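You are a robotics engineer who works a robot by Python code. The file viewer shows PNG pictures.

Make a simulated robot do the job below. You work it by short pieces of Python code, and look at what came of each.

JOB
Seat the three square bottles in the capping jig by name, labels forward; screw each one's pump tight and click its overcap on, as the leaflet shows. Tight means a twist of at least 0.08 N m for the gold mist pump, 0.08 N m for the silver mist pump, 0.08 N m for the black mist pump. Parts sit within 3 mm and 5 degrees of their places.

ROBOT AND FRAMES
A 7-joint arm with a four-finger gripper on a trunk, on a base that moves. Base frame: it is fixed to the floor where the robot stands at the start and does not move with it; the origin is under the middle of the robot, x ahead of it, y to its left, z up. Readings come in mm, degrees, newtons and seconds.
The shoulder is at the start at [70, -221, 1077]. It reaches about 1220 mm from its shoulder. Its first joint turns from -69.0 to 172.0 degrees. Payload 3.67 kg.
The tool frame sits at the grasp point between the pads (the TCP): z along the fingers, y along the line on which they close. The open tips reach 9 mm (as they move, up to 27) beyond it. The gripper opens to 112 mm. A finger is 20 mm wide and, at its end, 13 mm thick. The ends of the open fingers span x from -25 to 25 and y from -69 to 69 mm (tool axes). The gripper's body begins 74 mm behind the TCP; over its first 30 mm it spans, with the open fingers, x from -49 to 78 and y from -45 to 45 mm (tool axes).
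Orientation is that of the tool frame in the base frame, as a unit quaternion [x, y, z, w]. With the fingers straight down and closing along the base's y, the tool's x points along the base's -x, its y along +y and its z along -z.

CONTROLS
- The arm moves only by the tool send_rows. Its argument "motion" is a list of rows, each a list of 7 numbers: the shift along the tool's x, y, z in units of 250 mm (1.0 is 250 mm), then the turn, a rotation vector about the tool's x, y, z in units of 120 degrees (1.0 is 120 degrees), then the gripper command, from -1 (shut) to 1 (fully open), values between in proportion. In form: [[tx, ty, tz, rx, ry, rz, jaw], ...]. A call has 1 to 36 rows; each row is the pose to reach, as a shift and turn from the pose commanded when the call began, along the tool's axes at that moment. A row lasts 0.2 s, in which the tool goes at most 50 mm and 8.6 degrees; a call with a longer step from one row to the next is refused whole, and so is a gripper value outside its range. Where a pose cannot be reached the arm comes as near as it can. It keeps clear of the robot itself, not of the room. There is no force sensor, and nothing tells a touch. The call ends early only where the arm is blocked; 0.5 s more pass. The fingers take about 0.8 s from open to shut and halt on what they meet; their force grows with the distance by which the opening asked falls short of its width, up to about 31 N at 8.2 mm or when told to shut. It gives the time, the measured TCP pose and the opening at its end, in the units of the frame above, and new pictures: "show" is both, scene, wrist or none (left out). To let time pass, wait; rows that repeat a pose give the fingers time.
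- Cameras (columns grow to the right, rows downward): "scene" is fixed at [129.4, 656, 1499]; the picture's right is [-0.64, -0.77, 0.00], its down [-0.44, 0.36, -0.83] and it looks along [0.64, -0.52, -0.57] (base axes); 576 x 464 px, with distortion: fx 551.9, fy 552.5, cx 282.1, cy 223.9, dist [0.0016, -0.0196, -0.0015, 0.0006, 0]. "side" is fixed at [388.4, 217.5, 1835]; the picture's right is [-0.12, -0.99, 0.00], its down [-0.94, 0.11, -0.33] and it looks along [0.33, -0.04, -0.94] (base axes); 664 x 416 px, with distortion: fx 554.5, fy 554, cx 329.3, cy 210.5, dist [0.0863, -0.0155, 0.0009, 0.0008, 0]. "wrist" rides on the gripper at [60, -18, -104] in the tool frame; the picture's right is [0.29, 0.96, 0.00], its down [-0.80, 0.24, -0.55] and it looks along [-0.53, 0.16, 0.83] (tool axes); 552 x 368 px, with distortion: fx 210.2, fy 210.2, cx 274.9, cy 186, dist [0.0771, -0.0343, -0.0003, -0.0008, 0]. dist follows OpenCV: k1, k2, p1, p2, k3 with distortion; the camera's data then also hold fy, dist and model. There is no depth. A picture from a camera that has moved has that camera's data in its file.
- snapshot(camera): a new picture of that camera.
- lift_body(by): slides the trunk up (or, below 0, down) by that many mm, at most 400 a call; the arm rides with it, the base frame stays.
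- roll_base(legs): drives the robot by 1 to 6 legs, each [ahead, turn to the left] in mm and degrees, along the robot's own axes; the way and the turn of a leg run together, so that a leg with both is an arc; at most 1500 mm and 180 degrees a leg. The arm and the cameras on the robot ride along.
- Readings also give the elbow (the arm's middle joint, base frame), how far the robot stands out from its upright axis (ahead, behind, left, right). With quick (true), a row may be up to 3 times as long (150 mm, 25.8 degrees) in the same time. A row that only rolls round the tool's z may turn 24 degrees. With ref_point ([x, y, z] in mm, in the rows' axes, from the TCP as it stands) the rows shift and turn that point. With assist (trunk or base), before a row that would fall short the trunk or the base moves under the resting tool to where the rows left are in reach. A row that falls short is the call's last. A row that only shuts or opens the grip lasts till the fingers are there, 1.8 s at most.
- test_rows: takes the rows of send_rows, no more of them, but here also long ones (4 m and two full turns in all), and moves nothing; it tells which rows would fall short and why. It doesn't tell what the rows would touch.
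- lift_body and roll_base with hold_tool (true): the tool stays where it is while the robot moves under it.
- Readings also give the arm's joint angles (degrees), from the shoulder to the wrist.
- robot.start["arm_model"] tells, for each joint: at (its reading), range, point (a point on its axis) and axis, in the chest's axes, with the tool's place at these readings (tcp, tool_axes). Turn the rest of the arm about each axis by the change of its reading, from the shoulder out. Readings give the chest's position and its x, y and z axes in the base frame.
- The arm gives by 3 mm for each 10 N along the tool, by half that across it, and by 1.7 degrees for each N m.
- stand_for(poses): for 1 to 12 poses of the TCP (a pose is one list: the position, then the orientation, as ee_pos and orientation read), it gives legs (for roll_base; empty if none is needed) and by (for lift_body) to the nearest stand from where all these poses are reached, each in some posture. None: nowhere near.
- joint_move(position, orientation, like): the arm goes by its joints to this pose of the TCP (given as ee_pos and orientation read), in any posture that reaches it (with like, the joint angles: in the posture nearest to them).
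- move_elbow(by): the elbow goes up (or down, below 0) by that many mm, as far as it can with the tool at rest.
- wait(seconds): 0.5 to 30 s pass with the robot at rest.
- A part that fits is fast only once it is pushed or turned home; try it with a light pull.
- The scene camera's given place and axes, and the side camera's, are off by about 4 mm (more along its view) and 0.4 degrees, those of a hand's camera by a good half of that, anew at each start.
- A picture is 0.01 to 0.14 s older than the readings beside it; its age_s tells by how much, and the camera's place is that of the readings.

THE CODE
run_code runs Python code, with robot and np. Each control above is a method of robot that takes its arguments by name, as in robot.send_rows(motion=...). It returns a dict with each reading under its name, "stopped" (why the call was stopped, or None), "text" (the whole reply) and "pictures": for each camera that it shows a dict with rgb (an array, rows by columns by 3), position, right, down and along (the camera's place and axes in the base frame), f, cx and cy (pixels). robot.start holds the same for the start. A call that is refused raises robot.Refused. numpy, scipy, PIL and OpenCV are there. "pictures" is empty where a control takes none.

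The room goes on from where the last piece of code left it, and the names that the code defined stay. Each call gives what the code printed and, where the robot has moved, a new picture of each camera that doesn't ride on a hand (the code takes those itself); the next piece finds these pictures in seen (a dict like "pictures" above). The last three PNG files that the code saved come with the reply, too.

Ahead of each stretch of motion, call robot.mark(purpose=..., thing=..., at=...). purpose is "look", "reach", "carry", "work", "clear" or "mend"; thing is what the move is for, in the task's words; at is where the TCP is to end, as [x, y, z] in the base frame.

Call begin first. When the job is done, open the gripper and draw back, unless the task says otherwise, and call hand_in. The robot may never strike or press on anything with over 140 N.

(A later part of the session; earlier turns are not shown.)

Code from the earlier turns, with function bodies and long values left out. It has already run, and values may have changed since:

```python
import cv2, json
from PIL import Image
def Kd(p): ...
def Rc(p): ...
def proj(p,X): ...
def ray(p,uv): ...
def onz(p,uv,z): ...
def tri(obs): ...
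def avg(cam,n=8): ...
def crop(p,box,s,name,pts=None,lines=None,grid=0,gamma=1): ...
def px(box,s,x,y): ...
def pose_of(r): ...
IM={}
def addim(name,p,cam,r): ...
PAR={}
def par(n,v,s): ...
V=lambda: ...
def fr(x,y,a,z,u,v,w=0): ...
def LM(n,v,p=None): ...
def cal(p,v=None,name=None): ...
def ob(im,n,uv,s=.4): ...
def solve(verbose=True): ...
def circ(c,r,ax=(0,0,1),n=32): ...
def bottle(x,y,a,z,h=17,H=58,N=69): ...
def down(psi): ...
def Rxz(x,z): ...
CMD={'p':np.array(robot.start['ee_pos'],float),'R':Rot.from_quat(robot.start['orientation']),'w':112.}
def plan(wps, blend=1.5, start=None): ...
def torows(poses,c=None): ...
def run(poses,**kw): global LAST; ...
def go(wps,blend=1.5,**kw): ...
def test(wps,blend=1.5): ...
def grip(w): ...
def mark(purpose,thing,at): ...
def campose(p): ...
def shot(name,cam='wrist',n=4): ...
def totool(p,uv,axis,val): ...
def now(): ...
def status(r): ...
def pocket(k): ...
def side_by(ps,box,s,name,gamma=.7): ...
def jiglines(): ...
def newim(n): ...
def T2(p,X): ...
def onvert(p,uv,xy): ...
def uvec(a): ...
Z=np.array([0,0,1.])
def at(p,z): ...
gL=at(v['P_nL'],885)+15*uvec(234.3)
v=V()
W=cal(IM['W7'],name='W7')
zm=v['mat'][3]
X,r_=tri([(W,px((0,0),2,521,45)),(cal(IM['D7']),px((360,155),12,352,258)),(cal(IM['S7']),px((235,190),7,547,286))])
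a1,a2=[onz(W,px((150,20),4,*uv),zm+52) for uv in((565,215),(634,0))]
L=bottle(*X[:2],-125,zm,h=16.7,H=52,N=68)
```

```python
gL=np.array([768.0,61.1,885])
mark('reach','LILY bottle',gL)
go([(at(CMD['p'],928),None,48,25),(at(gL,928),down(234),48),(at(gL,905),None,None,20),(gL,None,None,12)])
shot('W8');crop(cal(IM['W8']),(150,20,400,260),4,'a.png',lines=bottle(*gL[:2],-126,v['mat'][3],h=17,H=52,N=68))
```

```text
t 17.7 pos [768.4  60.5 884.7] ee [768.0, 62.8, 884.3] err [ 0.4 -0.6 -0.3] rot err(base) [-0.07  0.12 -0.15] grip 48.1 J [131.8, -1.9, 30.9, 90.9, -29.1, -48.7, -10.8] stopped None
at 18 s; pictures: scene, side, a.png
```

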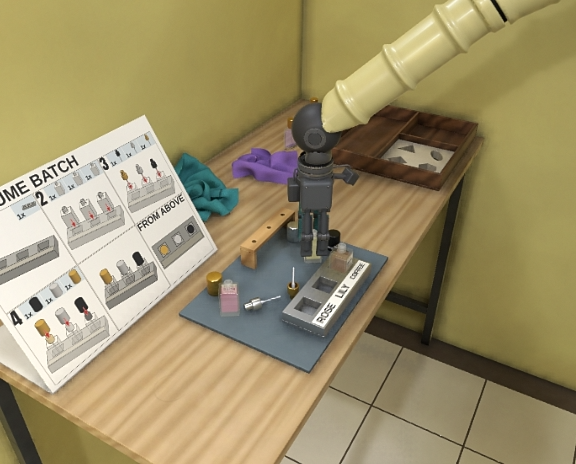

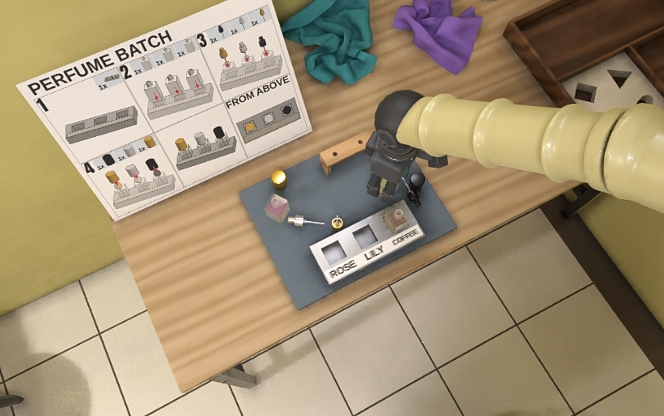

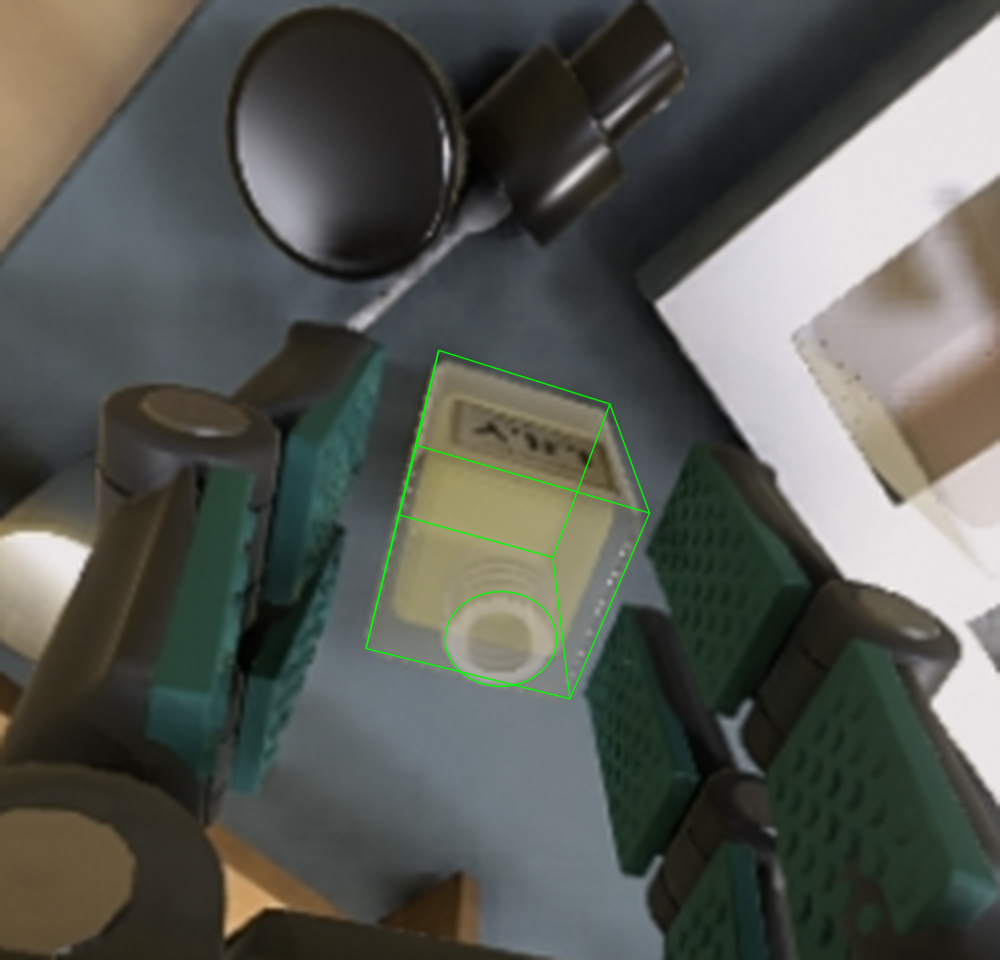

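```python
grip(24)
pc=pocket('L');ja=PAR['jig'][0][2]
mark('carry','LILY bottle',at(pc,894))
go([(at(gL,925),None,None,25),([735,100,952],down(218),None),(at(pc,948),down(180+ja),None),(at(pc,922),None,None,15)])
shot('W9');crop(cal(IM['W9']),(190,50,370,230),6,'b.png')
crop(IM['W9'],(0,0,552,368),2,'a.png')
```

```text
t 18.5 pos [768.5  60.4 884.7] ee [768.1, 62.8, 884.3] err [ 0.5 -0.7 -0.3] rot err(base) [-0.1   0.13 -0.16] grip 34.1 J [131.8, -1.9, 30.9, 90.9, -29.1, -48.7, -10.8] stopped None
t 20.7 pos [671.5 119.2 921.2] ee [671.0, 119.6, 922.5] err [ 0.8  1.2 -0.8] rot err(base) [-0.31 -0.07 -0.03] grip 34.1 J [143.7, -10.8, 30.1, 100.8, -14.4, -43.5, 20.3] stopped None
at 21 s; pictures: scene, side, b.png, a.png
```

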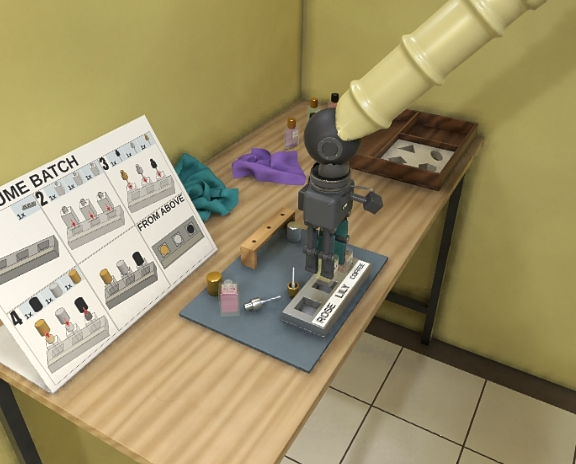

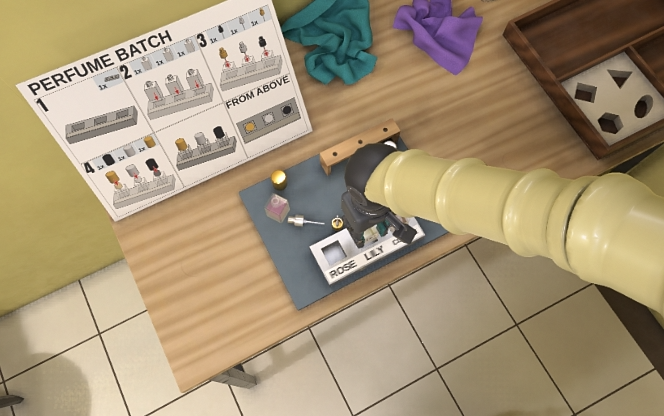

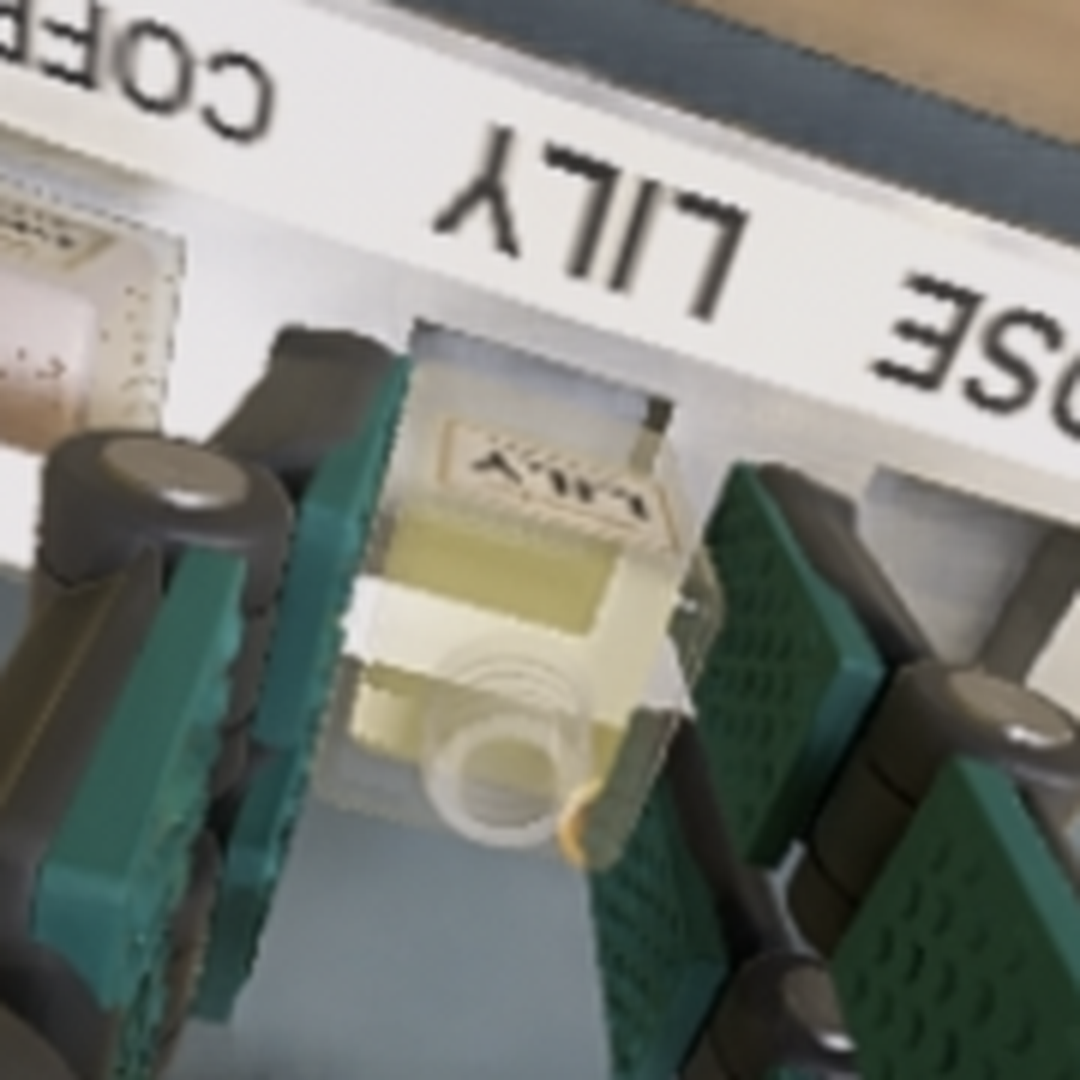

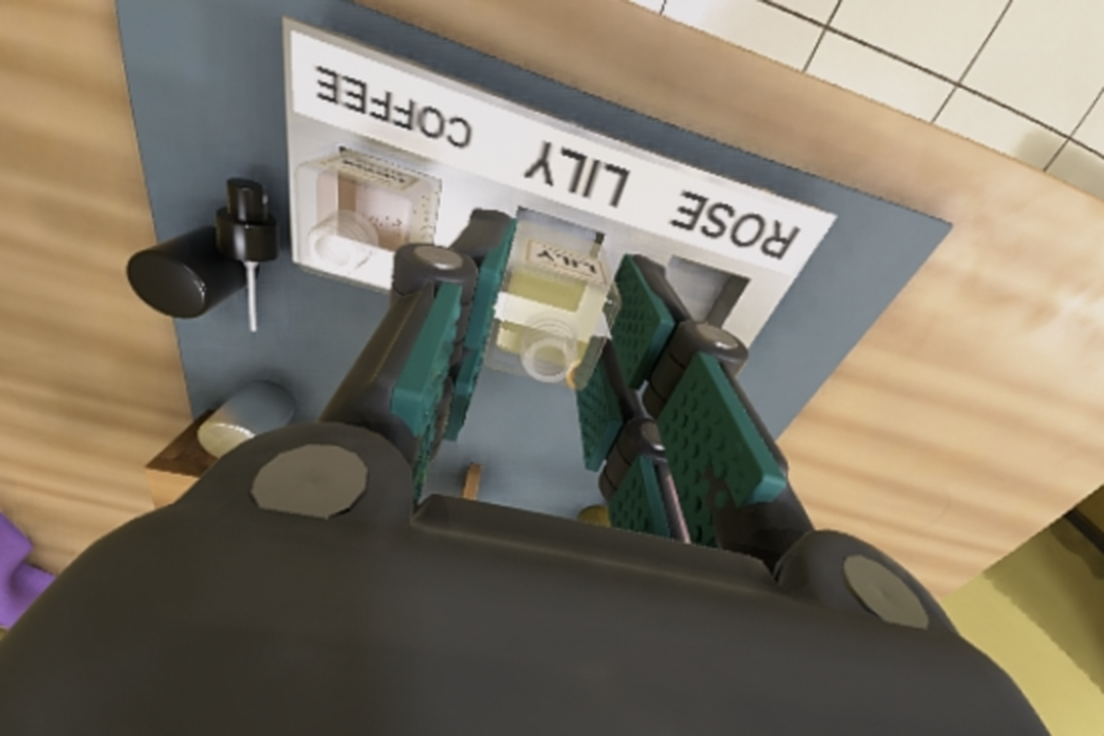

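```python
newim('W9');b=(190,50)
for k,uv in {'L_nr':(415,319),'L_nl':(674,399),'L_fl':(590,636),'R_nr':(875,464)}.items(): ob('W9',k,px(b,6,*uv),.4)
for k,uv in {'j_nr':(283,15),'j_nl':(838,214),'j_fr':(293,262),'mat_nl':(953,224),'R_nl':(750,279),'cB':(168,283)}.items(): ob('W9',k,px((0,0),2,*uv),.7)
solve(False);v=V();print(v['jig'],v['jigd'],v['mat'],v['t_wrist'],v['r_wrist'],v['n_W9'])
W=cal(IM['W9'],name='W9')
e=[totool(W,px(b,6,*uv),2,63) for uv in((415,358),(660,432))]
q=[totool(W,proj(W,LM('L_'+c,V()))[0],2,W['position'][2]+T2(W,cal(IM['W9'])['position'])[2]-PAR['jig'][0][3]) for c in('fr','nr','nl','fl')]
print(np.round(e,1),np.round(q,1), 'neck',totool(cal(IM['W9']),px(b,6,506,775),2,-5))
```

```text
resid S0 j_fr [-0.6 -1. ]
  resid W1 nC [-0.9 -0.4]
  resid W2 nC [1.1 0.5]
rms 0.7511948955760298
[670.88400655 118.12289077  20.74585549 851.08128104] [99.77989206 49.06295199 30.91175695 65.07513213 17.86023639] [737.67649644 143.041422    20.74507642 822.27993555 169.87126602
 129.69676811] [0.36998965 1.15691958 4.00605653] [ 0.02141935  0.13236974 -0.07886431] [-0.49458915 -0.47009811  0.01470079 -0.06130438  0.00285792  0.00052303]
[[ 15.7 -17.   63. ]
 [ 16.1  15.6  63. ]] [[-17.  -18.3  70.2]
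 [ 18.8 -18.3  70.2]
 [ 18.7  17.5  70.2]
 [-17.   17.5  70.2]] neck [ 0.07962119  0.03039688 -5.        ]
at 21 s; pictures: none, as the robot has not moved
```

```python
p1=CMD['p']+CMD['R'].apply([1.2,0,0])
go([(at(p1,920),None,None,5),(at(p1,910),None,None,4),(at(p1,892.5),None,None,7)])
shot('W10');crop(cal(IM['W10']),(190,50,370,230),5,'b.png')
shot('S10','scene');crop(IM['S10'],(205,215,385,325),6,'a.png')
```

```text
t 22.3 pos [670.1 117.3 892.2] ee [671.7, 119.6, 893.6] err [ 0.4 -0.3 -0.3] rot err(base) [-0.12 -0.22  0.01] grip 34.1 J [142.0, -11.9, 29.2, 101.4, -14.6, -40.6, 20.5] stopped None
at 22 s; pictures: scene, side, b.png, a.png
```

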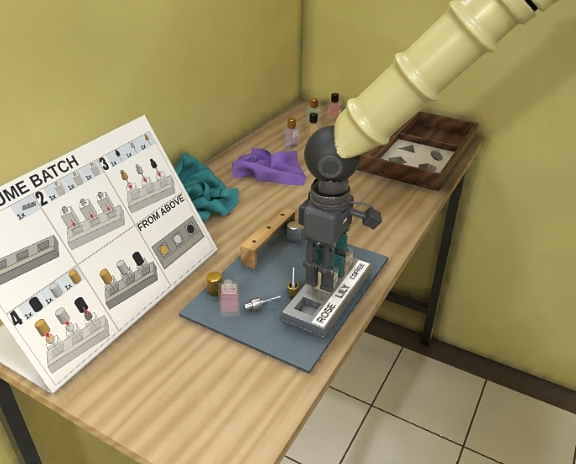

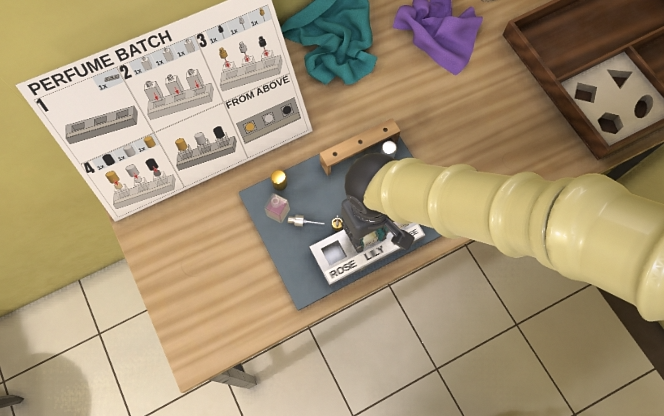

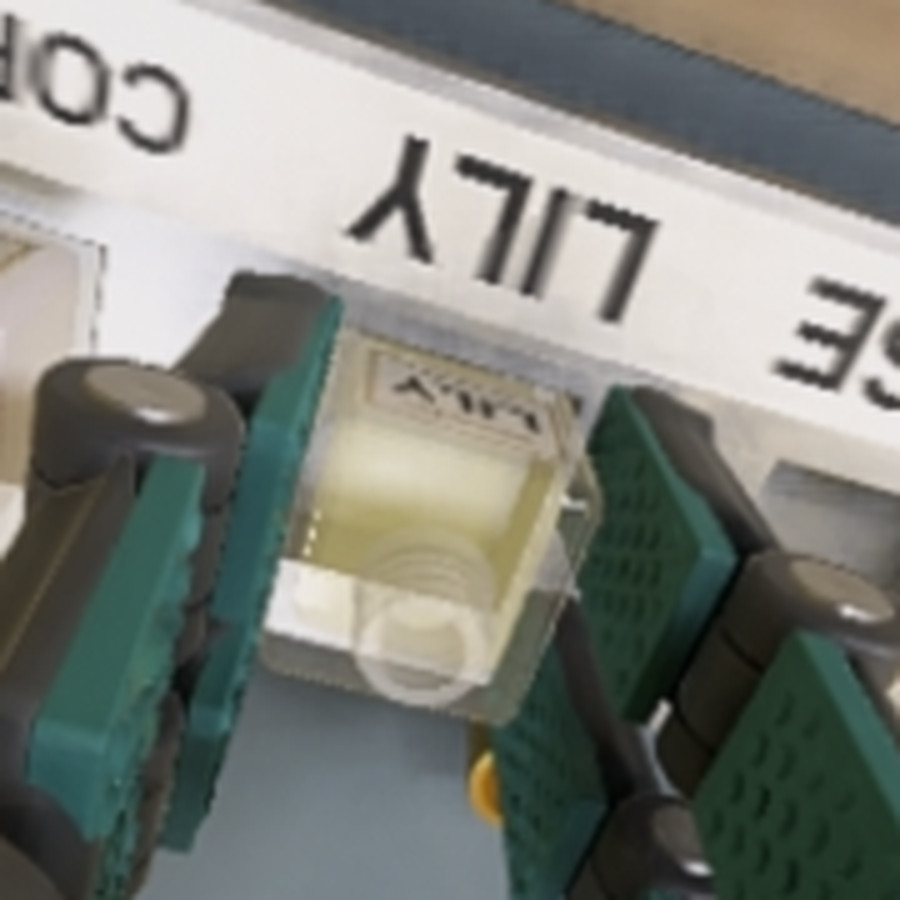

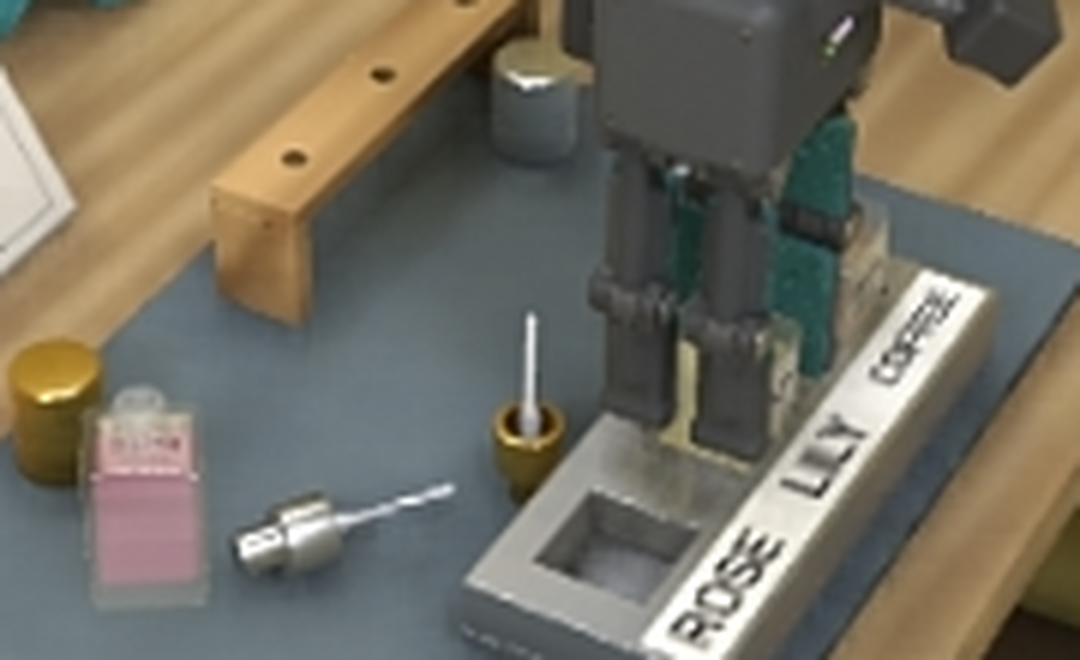

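```python
mark('clear','LILY bottle',at(CMD['p'],938))
go([(at(CMD['p'],893),None,45,5)],blend=1)
gR=at(v['P_nR'],885);print(gR)
mark('reach','ROSE bottle',gR)
go([(at(CMD['p'],940),None,None,25),(at(gR,945),down(305),52),(at(gR,925),down(324),None)])
shot('W11');crop(cal(IM['W11']),(150,20,400,260),4,'a.png',lines=bottle(*gR[:2],-36,v['mat'][3],h=17,H=52,N=68))
crop(IM['W11'],(0,0,552,368),2,'b.png')
```

```text
t 23.3 pos [669.8 116.9 892.2] ee [671.5, 119.1, 893.5] err [ 0.2 -0.8 -0.8] rot err(base) [-0.08 -0.15 -0.  ] grip 45.7 J [141.9, -11.8, 29.2, 101.4, -14.6, -40.6, 20.5] stopped None
[746.0709077  274.73277259 885.        ]
t 27.6 pos [748.  275.2 923.7] ee [745.8, 275.4, 924.9] err [ 1.9  0.5 -1.3] rot err(base) [ 0.14 -0.08 -0.03] grip 51.6 J [120.2, -8.5, 54.9, 74.3, -46.5, -66.3, -80.6] stopped None
at 28 s; pictures: scene, side, a.png, b.png
```

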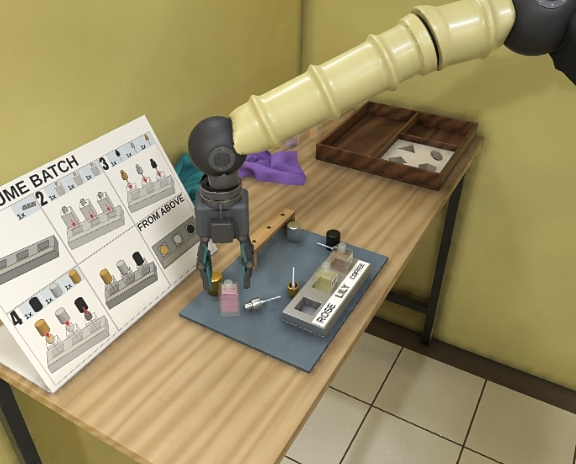

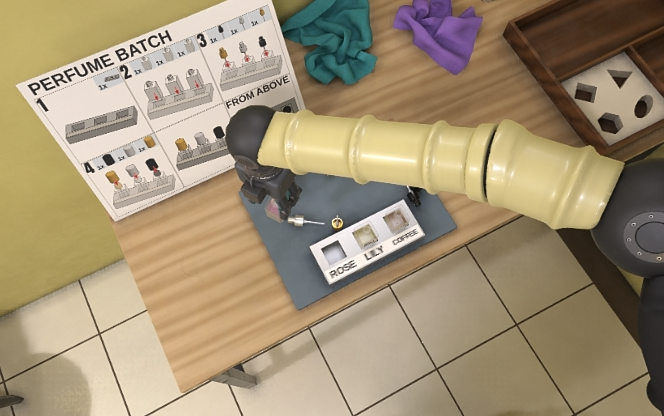

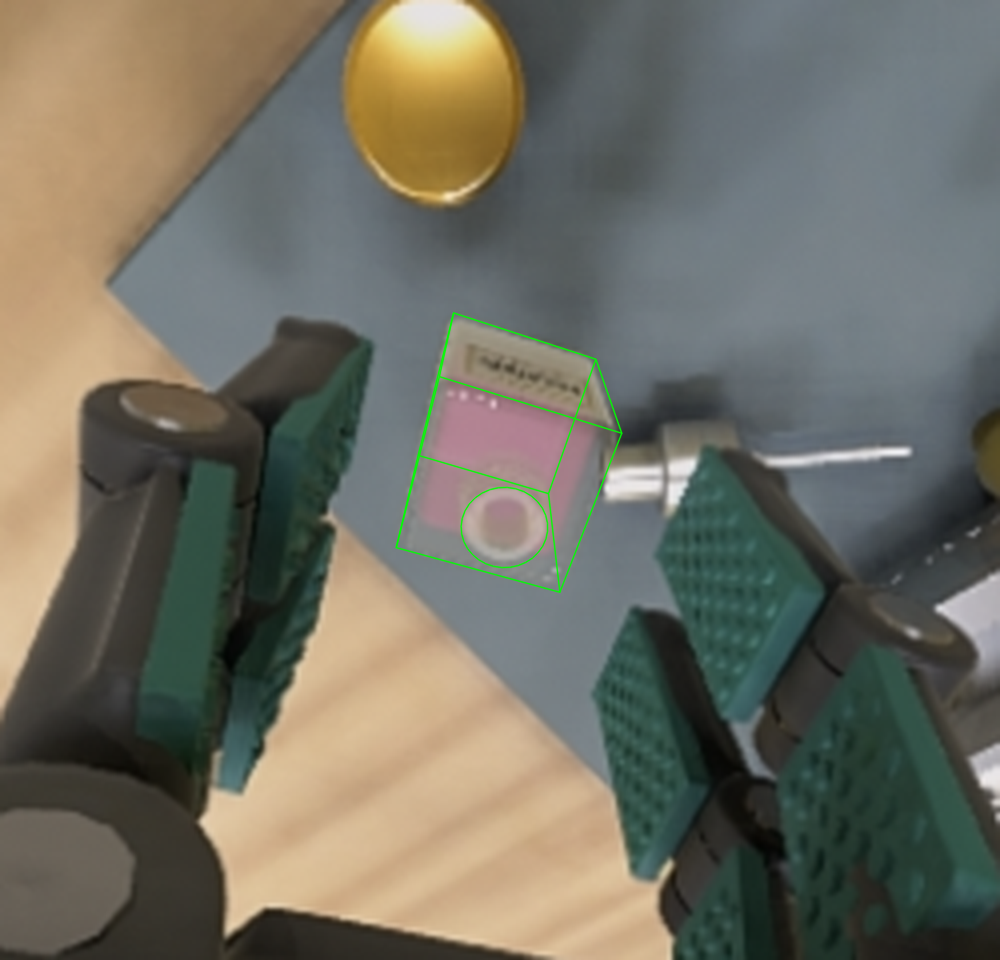

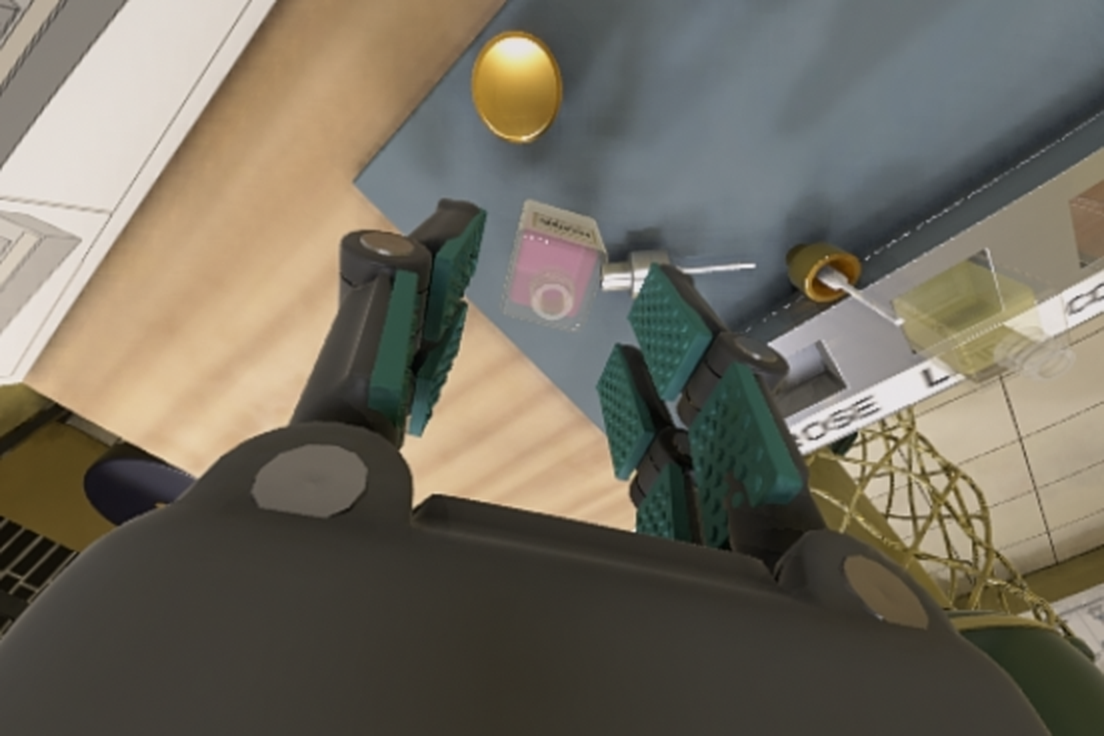

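```python
gR=CMD['p']+[-1.3,-.4,0]
go([(at(gR,885),None,46,14)])
grip(24)
shot('W12')
pc=pocket('R')
mark('carry','ROSE bottle',at(pc,893))
go([(at(gR,925),None,None,25),([690,245,945],down(265),None),(at(pc+[-3,8,0],942),down(210),None),(at(pc,922),down(180+ja),None,15)])
shot('W13');crop(cal(IM['W13']),(190,50,370,230),6,'b.png')
crop(IM['W13'],(0,0,552,368),2,'a.png')
```

```text
t 29.2 pos [745.2 274.9 884.8] ee [744.1, 275.2, 885.0] err [ 0.4  0.6 -0.2] rot err(base) [ 0.03  0.05 -0.11] grip 49.9 J [118.4, -9.3, 53.1, 75.0, -47.3, -63.5, -80.0] stopped None
t 29.8 pos [745.4 275.  884.8] ee [744.3, 275.3, 885.1] err [ 0.7  0.7 -0.2] rot err(base) [ 0.08  0.07 -0.11] grip 34.0 J [118.4, -9.2, 53.1, 74.9, -47.3, -63.4, -80.1] stopped None
t 34.0 pos [647.9 179.8 922.9] ee [648.5, 181.3, 923.0] err [0.1 0.8 0.9] rot err(base) [ 0.07 -0.14  0.04] grip 34.0 J [142.9, -13.0, 35.6, 98.8, -17.0, -44.8, 27.3] stopped None
at 34 s; pictures: scene, side, b.png, a.png
```

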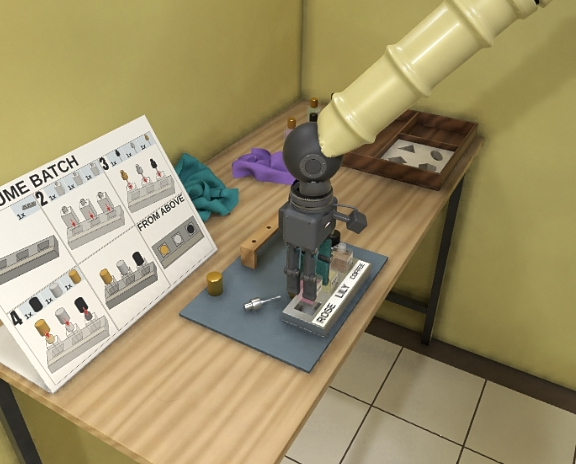

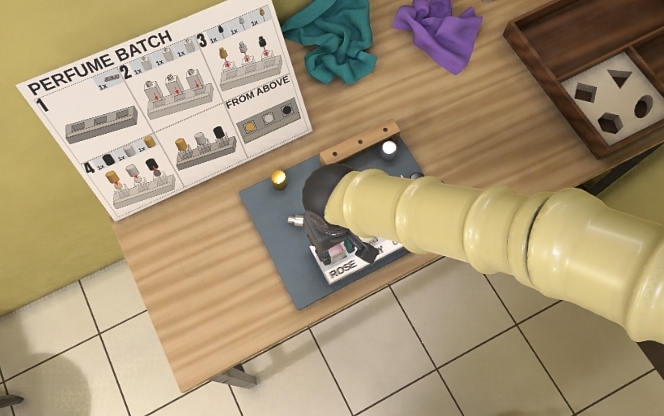

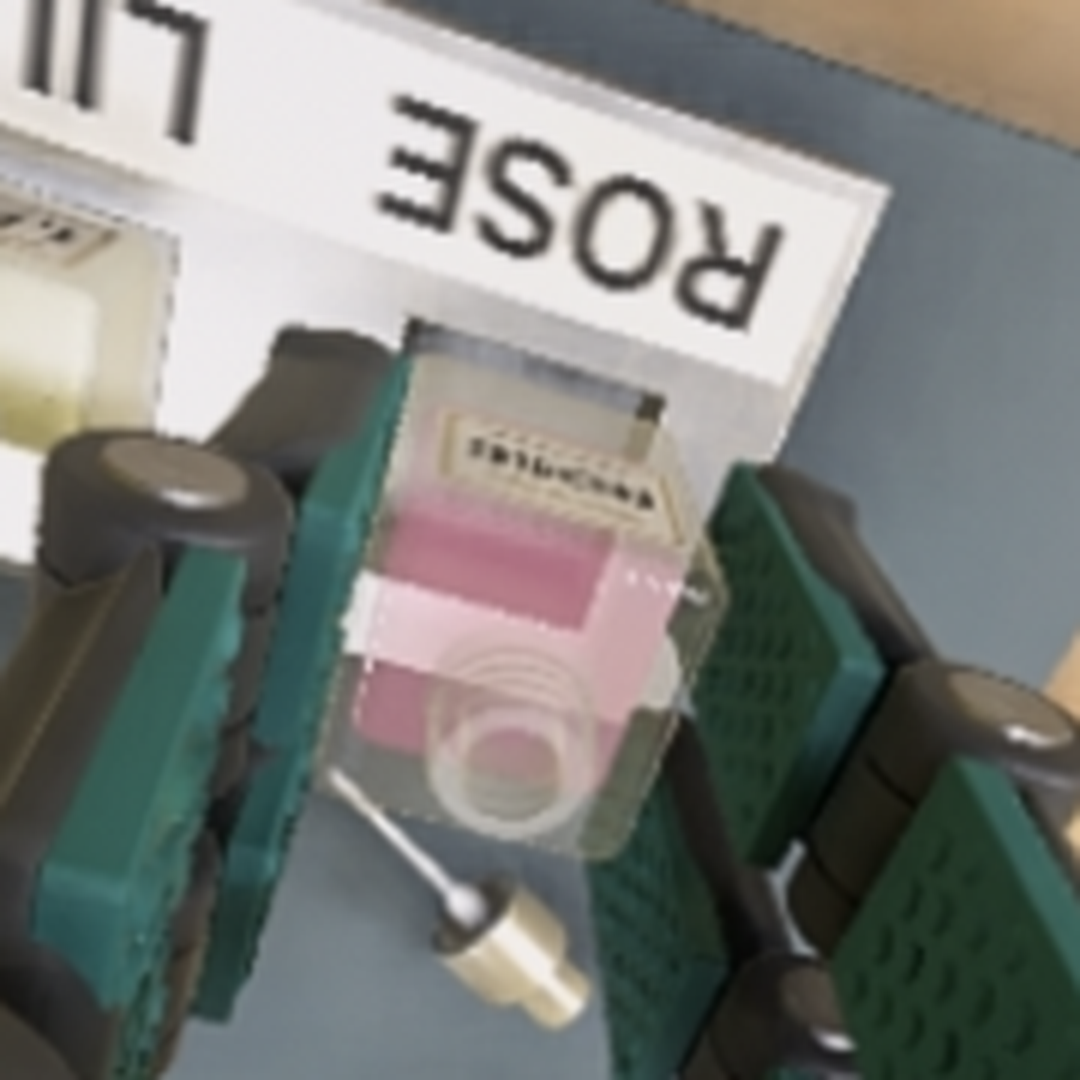

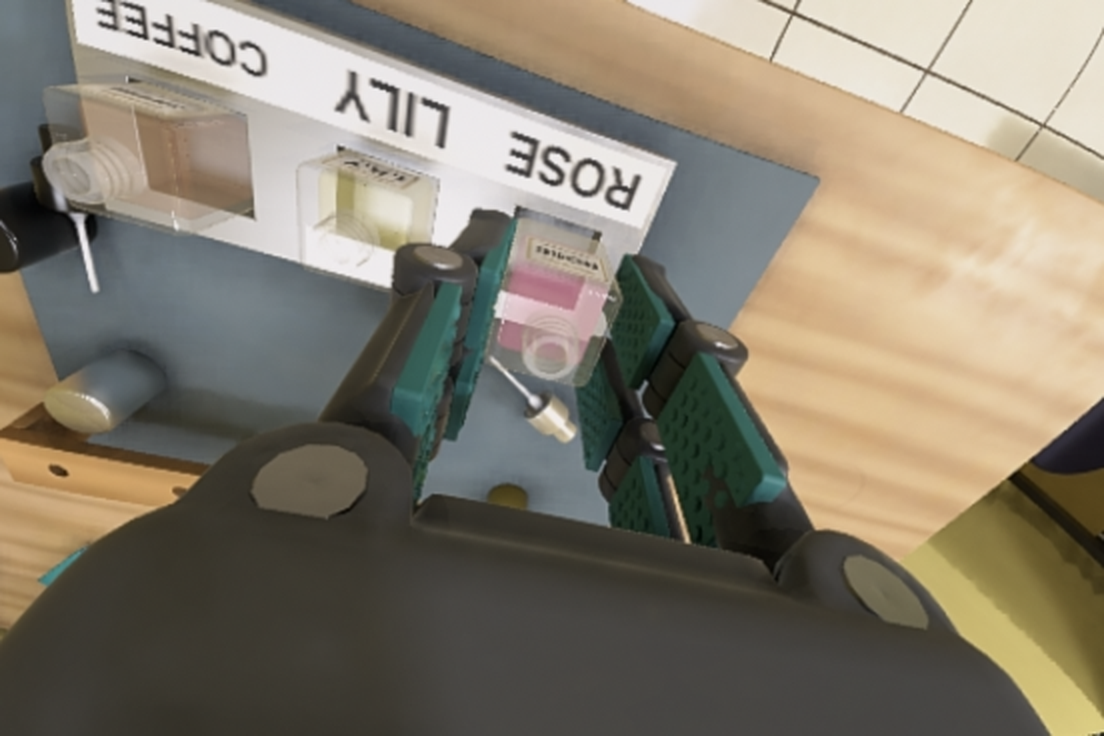

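```python
def rect(p,c,n,w=36,z0=5,z1=50,s=10):
    # face centre c (xy, bottle bottom z), outward normal heading n
    rgt=uvec(n+90);us=np.arange(-w/2,w/2,1/s);zs=np.arange(z1,z0,-1/s)
    U,Zz=np.meshgrid(us,zs);X=np.array(c)+17*uvec(n)+U[...,None]*rgt+Zz[...,None]*Z
    uv=proj(p,X.reshape(-1,3)).reshape(*U.shape,2).astype(np.float32)
    a=cv2.remap(p['rgb'],uv[...,0],uv[...,1],cv2.INTER_CUBIC).astype(float)
    lo,hi=np.percentile(a,1),np.percentile(a,99);return np.clip((a-lo)/(hi-lo)*255,0,255).astype(np.uint8)
zm=v['mat'][3]
W13=cal(IM['W13'])
r1=[rect(cal(IM['S0']),at(v['P_nR'],zm),324),rect(cal(IM['W11']),at(v['P_nR'],zm),324),rect(W13,W13['tp']-63*Z,180+ja),rect(cal(IM['W9']),IM['W9']['tp']-63*Z,180+ja)]
r2=[rect(cal(IM['W9'],name='W9'),at(pocket('C'),830.5),180+ja),rect(W13,at(pocket('C'),830.5),180+ja),rect(cal(IM['W4']),IM['W4']['tp']-64*Z,180+ja),rect(cal(IM['W3']),IM['W3']['tp']-64*Z,51.5)]
Image.fromarray(np.vstack([np.hstack(r1),np.hstack(r2)])).save('a.png')
```

```text
at 34 s; pictures: a.png
```

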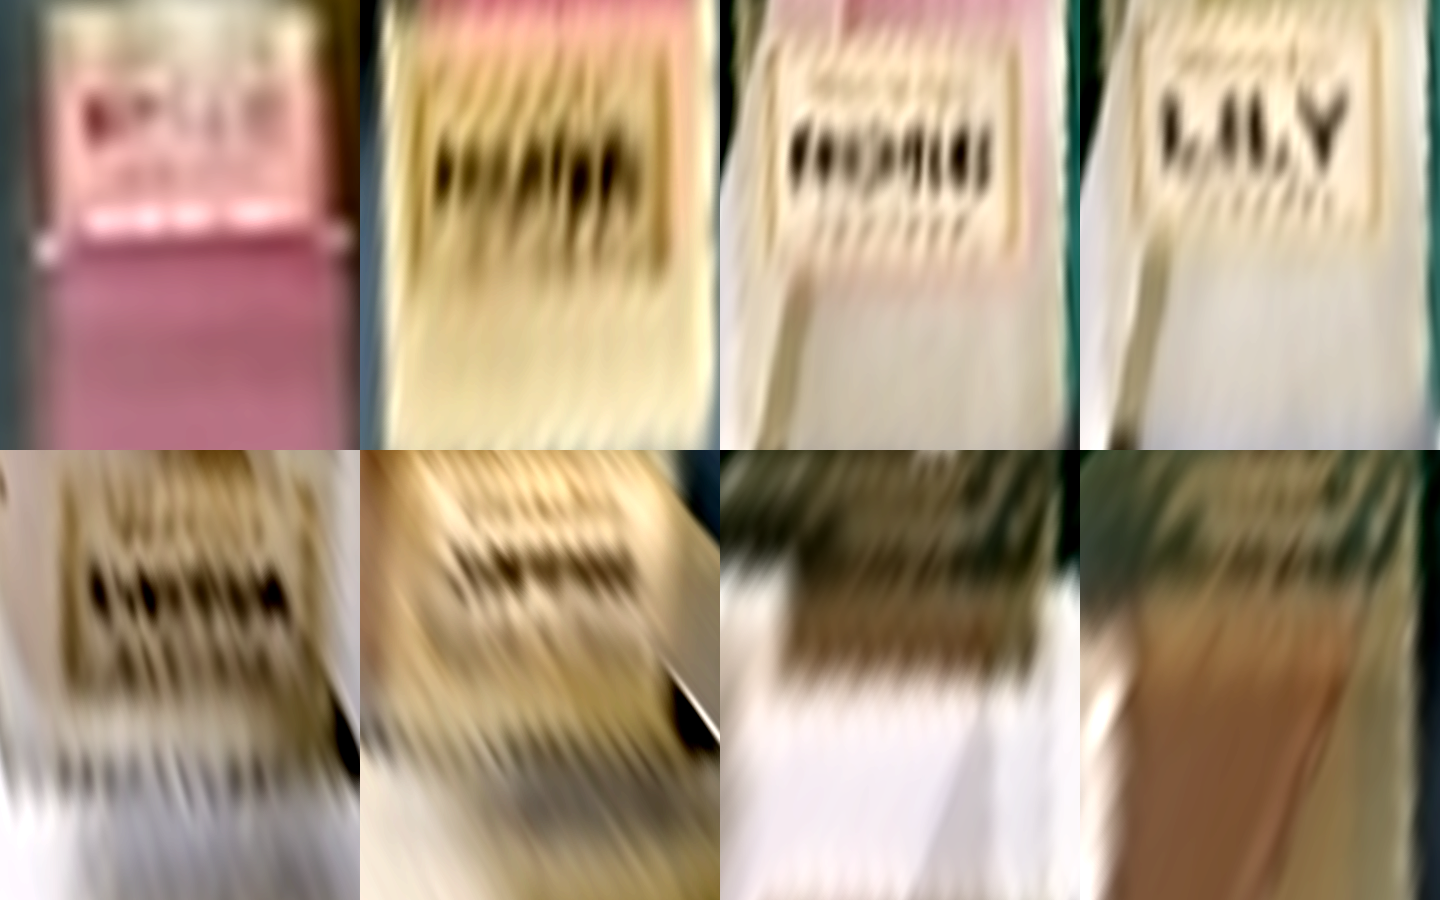

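```python
newim('W13');b=(190,50)
for k,uv in {'R_nr':(408,316),'R_nl':(666,396),'R_fl':(583,631),'j_nl':(893,187)}.items(): ob('W13',k,px(b,6,*uv),.4)
for k,uv in {'mat_nl':(819,180),'C_fl':(256,220),'h3':(58,470),'cS':(79,407),'stip':(491,359),'L_nr':(336,146)}.items(): ob('W13',k,px((0,0),2,*uv),.7)
newim('W11')
for k,uv in {'mat_fl':(105,287),'cG':(434,96),'nR':(503,525),'stip':(911,453)}.items(): ob('W11',k,px((150,20),4,*uv),.5)
for k,uv in {'L_fr':(988,248),'R_fr':(819,338),'R_nr':(848,387)}.items(): ob('W11',k,px((0,0),2,*uv),.7)
solve(False);v=V();print(v['jig'],v['jigd'],v['mat'],v['t_wrist'],v['r_wrist'],v['n_W13'])
def rel(name,X): # world point in the true tool frame of that picture
    W=cal(IM[name],name=name);W0_=cal(IM[name]);Y=Rc(W)@(np.array(X)-W['position']);return T2(W0_,W0_['position']+Rc(W0_).T@Y)
W=cal(IM['W13'])
e=[totool(W,px(b,6,*uv),2,63) for uv in((417,352),(661,424))]
q=rel('W13',pocket('R'));print(np.round(e,1),q,'neck',totool(W,px(b,6,511,766),2,-5))
d=np.array([q[0]-(np.mean(e,0)[0]-16.3),q[1]+.1,0]);print(d)
assert np.linalg.norm(d)<3
p1=CMD['p']+CMD['R'].apply(d)
go([(at(p1,920),None,None,5),(at(p1,910),None,None,4),(at(p1,892.5),None,None,7)])
shot('W14');crop(cal(IM['W14']),(190,50,370,230),5,'b.png')
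```

```text
resid S0 j_fr [-0.6 -1. ]
  resid W1 nC [-1.  -0.4]
  resid W2 nC [1.1 0.5]
rms 0.7610099441386482
[670.99637011 118.28539095  20.7166723  851.11607501] [99.87827181 49.07517892 30.91942066 65.11354032 17.87104486] [737.64443092 143.24115797  20.71612142 822.5770195  169.99859357
 129.55221789] [0.37542757 1.18244051 3.89898101] [ 0.01366807  0.14451311 -0.04561554] [-0.48330904 -0.09502044 -0.07061152 -0.01126308  0.01889915  0.02399567]
[[ 15.8 -16.4  63. ]
 [ 16.4  15.8  63. ]] [-0.2040075  -0.69078544 71.66321627] neck [ 1.08088869  0.22854519 -5.        ]
[ 0.0071458  -0.59078544  0.        ]
t 35.6 pos [649.6 178.5 892.5] ee [649.5, 178.2, 893.3] err [1.6 0.1 0. ] rot err(base) [ 0.09 -0.21  0.07] grip 34.0 J [141.0, -14.1, 34.4, 99.3, -17.3, -42.0, 27.4] stopped None
at 36 s; pictures: scene, side, b.png
```

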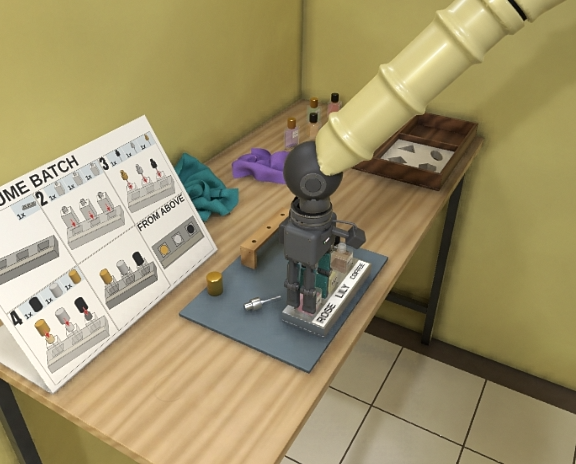

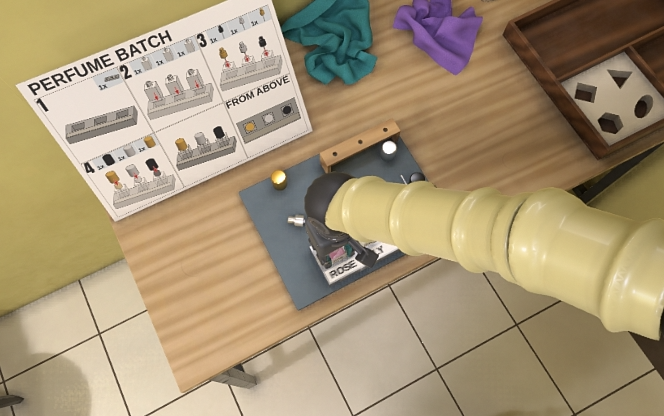

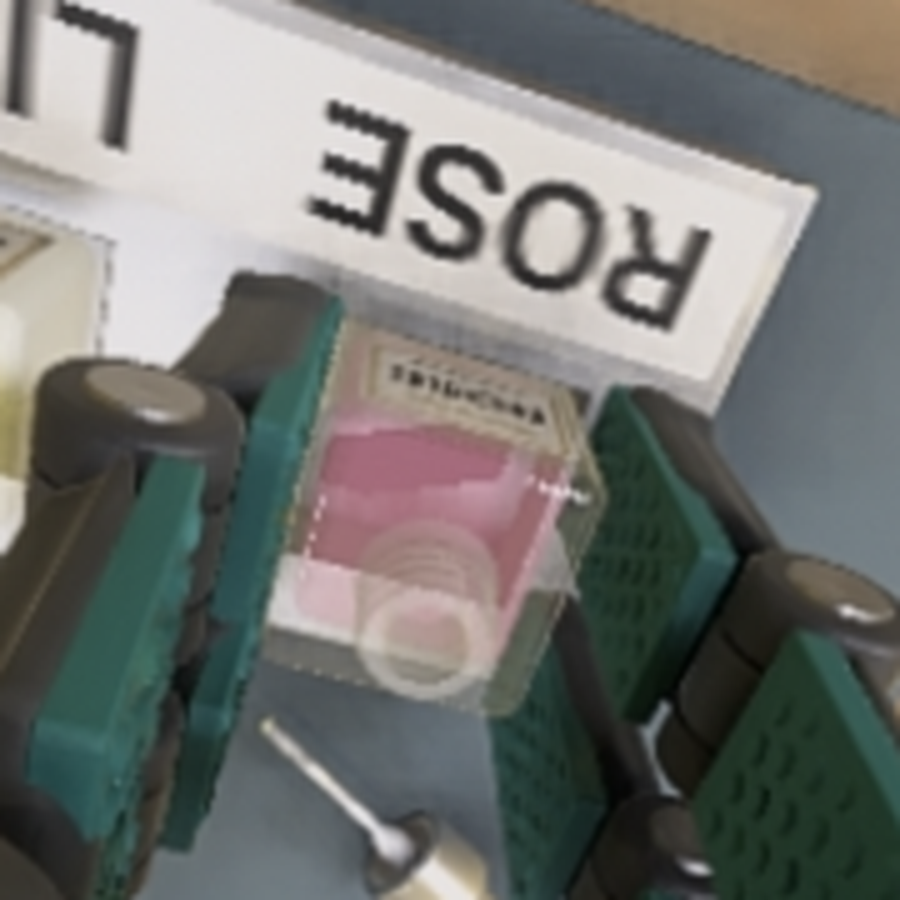

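```python
def unit(a): a=np.array(a,float);return a/np.linalg.norm(a)
PM=dict(rc=11.,lc=17.,rh=7.,lh=14.,lt=43.)
def cyl(p,c0,c1,r):
    ax=unit(c1-c0);L=[circ(c0,r,ax),circ(c1,r,ax)]
    n=np.cross(ax,c0-p['position'])
    if np.linalg.norm(n)>1e-6:
        n=unit(n);L+=[np.array([c0+s*r*n,c1+s*r*n]) for s in(-1,1)]
    return L
def pump(p,o,a):
    a=unit(a);o=np.array(o,float)
    return cyl(p,o,o-PM['lc']*a,PM['rc'])+cyl(p,o-PM['lc']*a,o-(PM['lc']+PM['lh'])*a,PM['rh'])+[np.array([o,o+PM['lt']*a])]
def C_(n): return cal(IM[n],name=n)
def multi(items,name,size=400,cols=3,half=45,gamma=.8):
    # items: (image name, centre, lines function)
    tiles=[]
    for n,c,fn in items:
        p=C_(n) if isinstance(n,str) else n;u=proj(p,c)[0];h=max(8,int(half*p['f']/np.linalg.norm(np.array(c)-p['position'])*1.1));s=max(1,int(round(size/(2*h))));h=size//(2*s)
        box=(int(u[0])-h,int(u[1])-h,int(u[0])+h,int(u[1])+h)
        crop(p,box,s,'t.jpg'.replace('jpg','bmp'),lines=fn(p) if fn else None,gamma=gamma);a=np.array(Image.open('t.bmp'));t=np.zeros((size,size,3),np.uint8);t[:a.shape[0],:a.shape[1]]=a[:size,:size];tiles.append(t);print(n if isinstance(n,str) else '',box[:2],s)
    while len(tiles)%cols: tiles.append(np.zeros((size,size,3),np.uint8))
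    Image.fromarray(np.vstack([np.hstack(tiles[i:i+cols]) for i in range(0,len(tiles),cols)])).save(name)
print(v['P_stip'])
oS,r_=tri([(C_('D0'),px((255,160),11,533,672)),(C_('S0'),px((195,215),9,585,788)),(C_('W13'),px((190,50),6,475,915))]);print(oS,r_)
aS=unit(v['P_stip']-oS);print(aS,np.linalg.norm(v['P_stip']-oS))
multi([(n,oS,lambda p:pump(p,oS,aS)) for n in('D0','S0','W11','W12','W13','W14')],'a.png',size=480)
multi([(n,[752,10,834],None) for n in('D7','S7','W4','W8','W9','W13')],'b.png',size=480)
```

```text
[709.88592738 189.65252496 837.08616092]
[720.25916534 228.44750088 836.3829916 ] [array([ 0.1, -0.1]), array([-0.1, -0.1]), array([ 0.2, -0.2])]
[-0.25827189 -0.96591362  0.01750744] 40.16402208150654
D0 (277, 194) 9
S0 (233, 275) 9
W11 (283, 88) 5
W12 (282, 91) 4
W13 (228, 161) 6
W14 (222, 171) 5
D7 (389, 168) 10
S7 (311, 224) 10
W4 (190, -39) 4
W8 (211, -5) 4
W9 (78, 80) 6
W13 (-9, 55) 6
at 36 s; pictures: a.png, b.png
```

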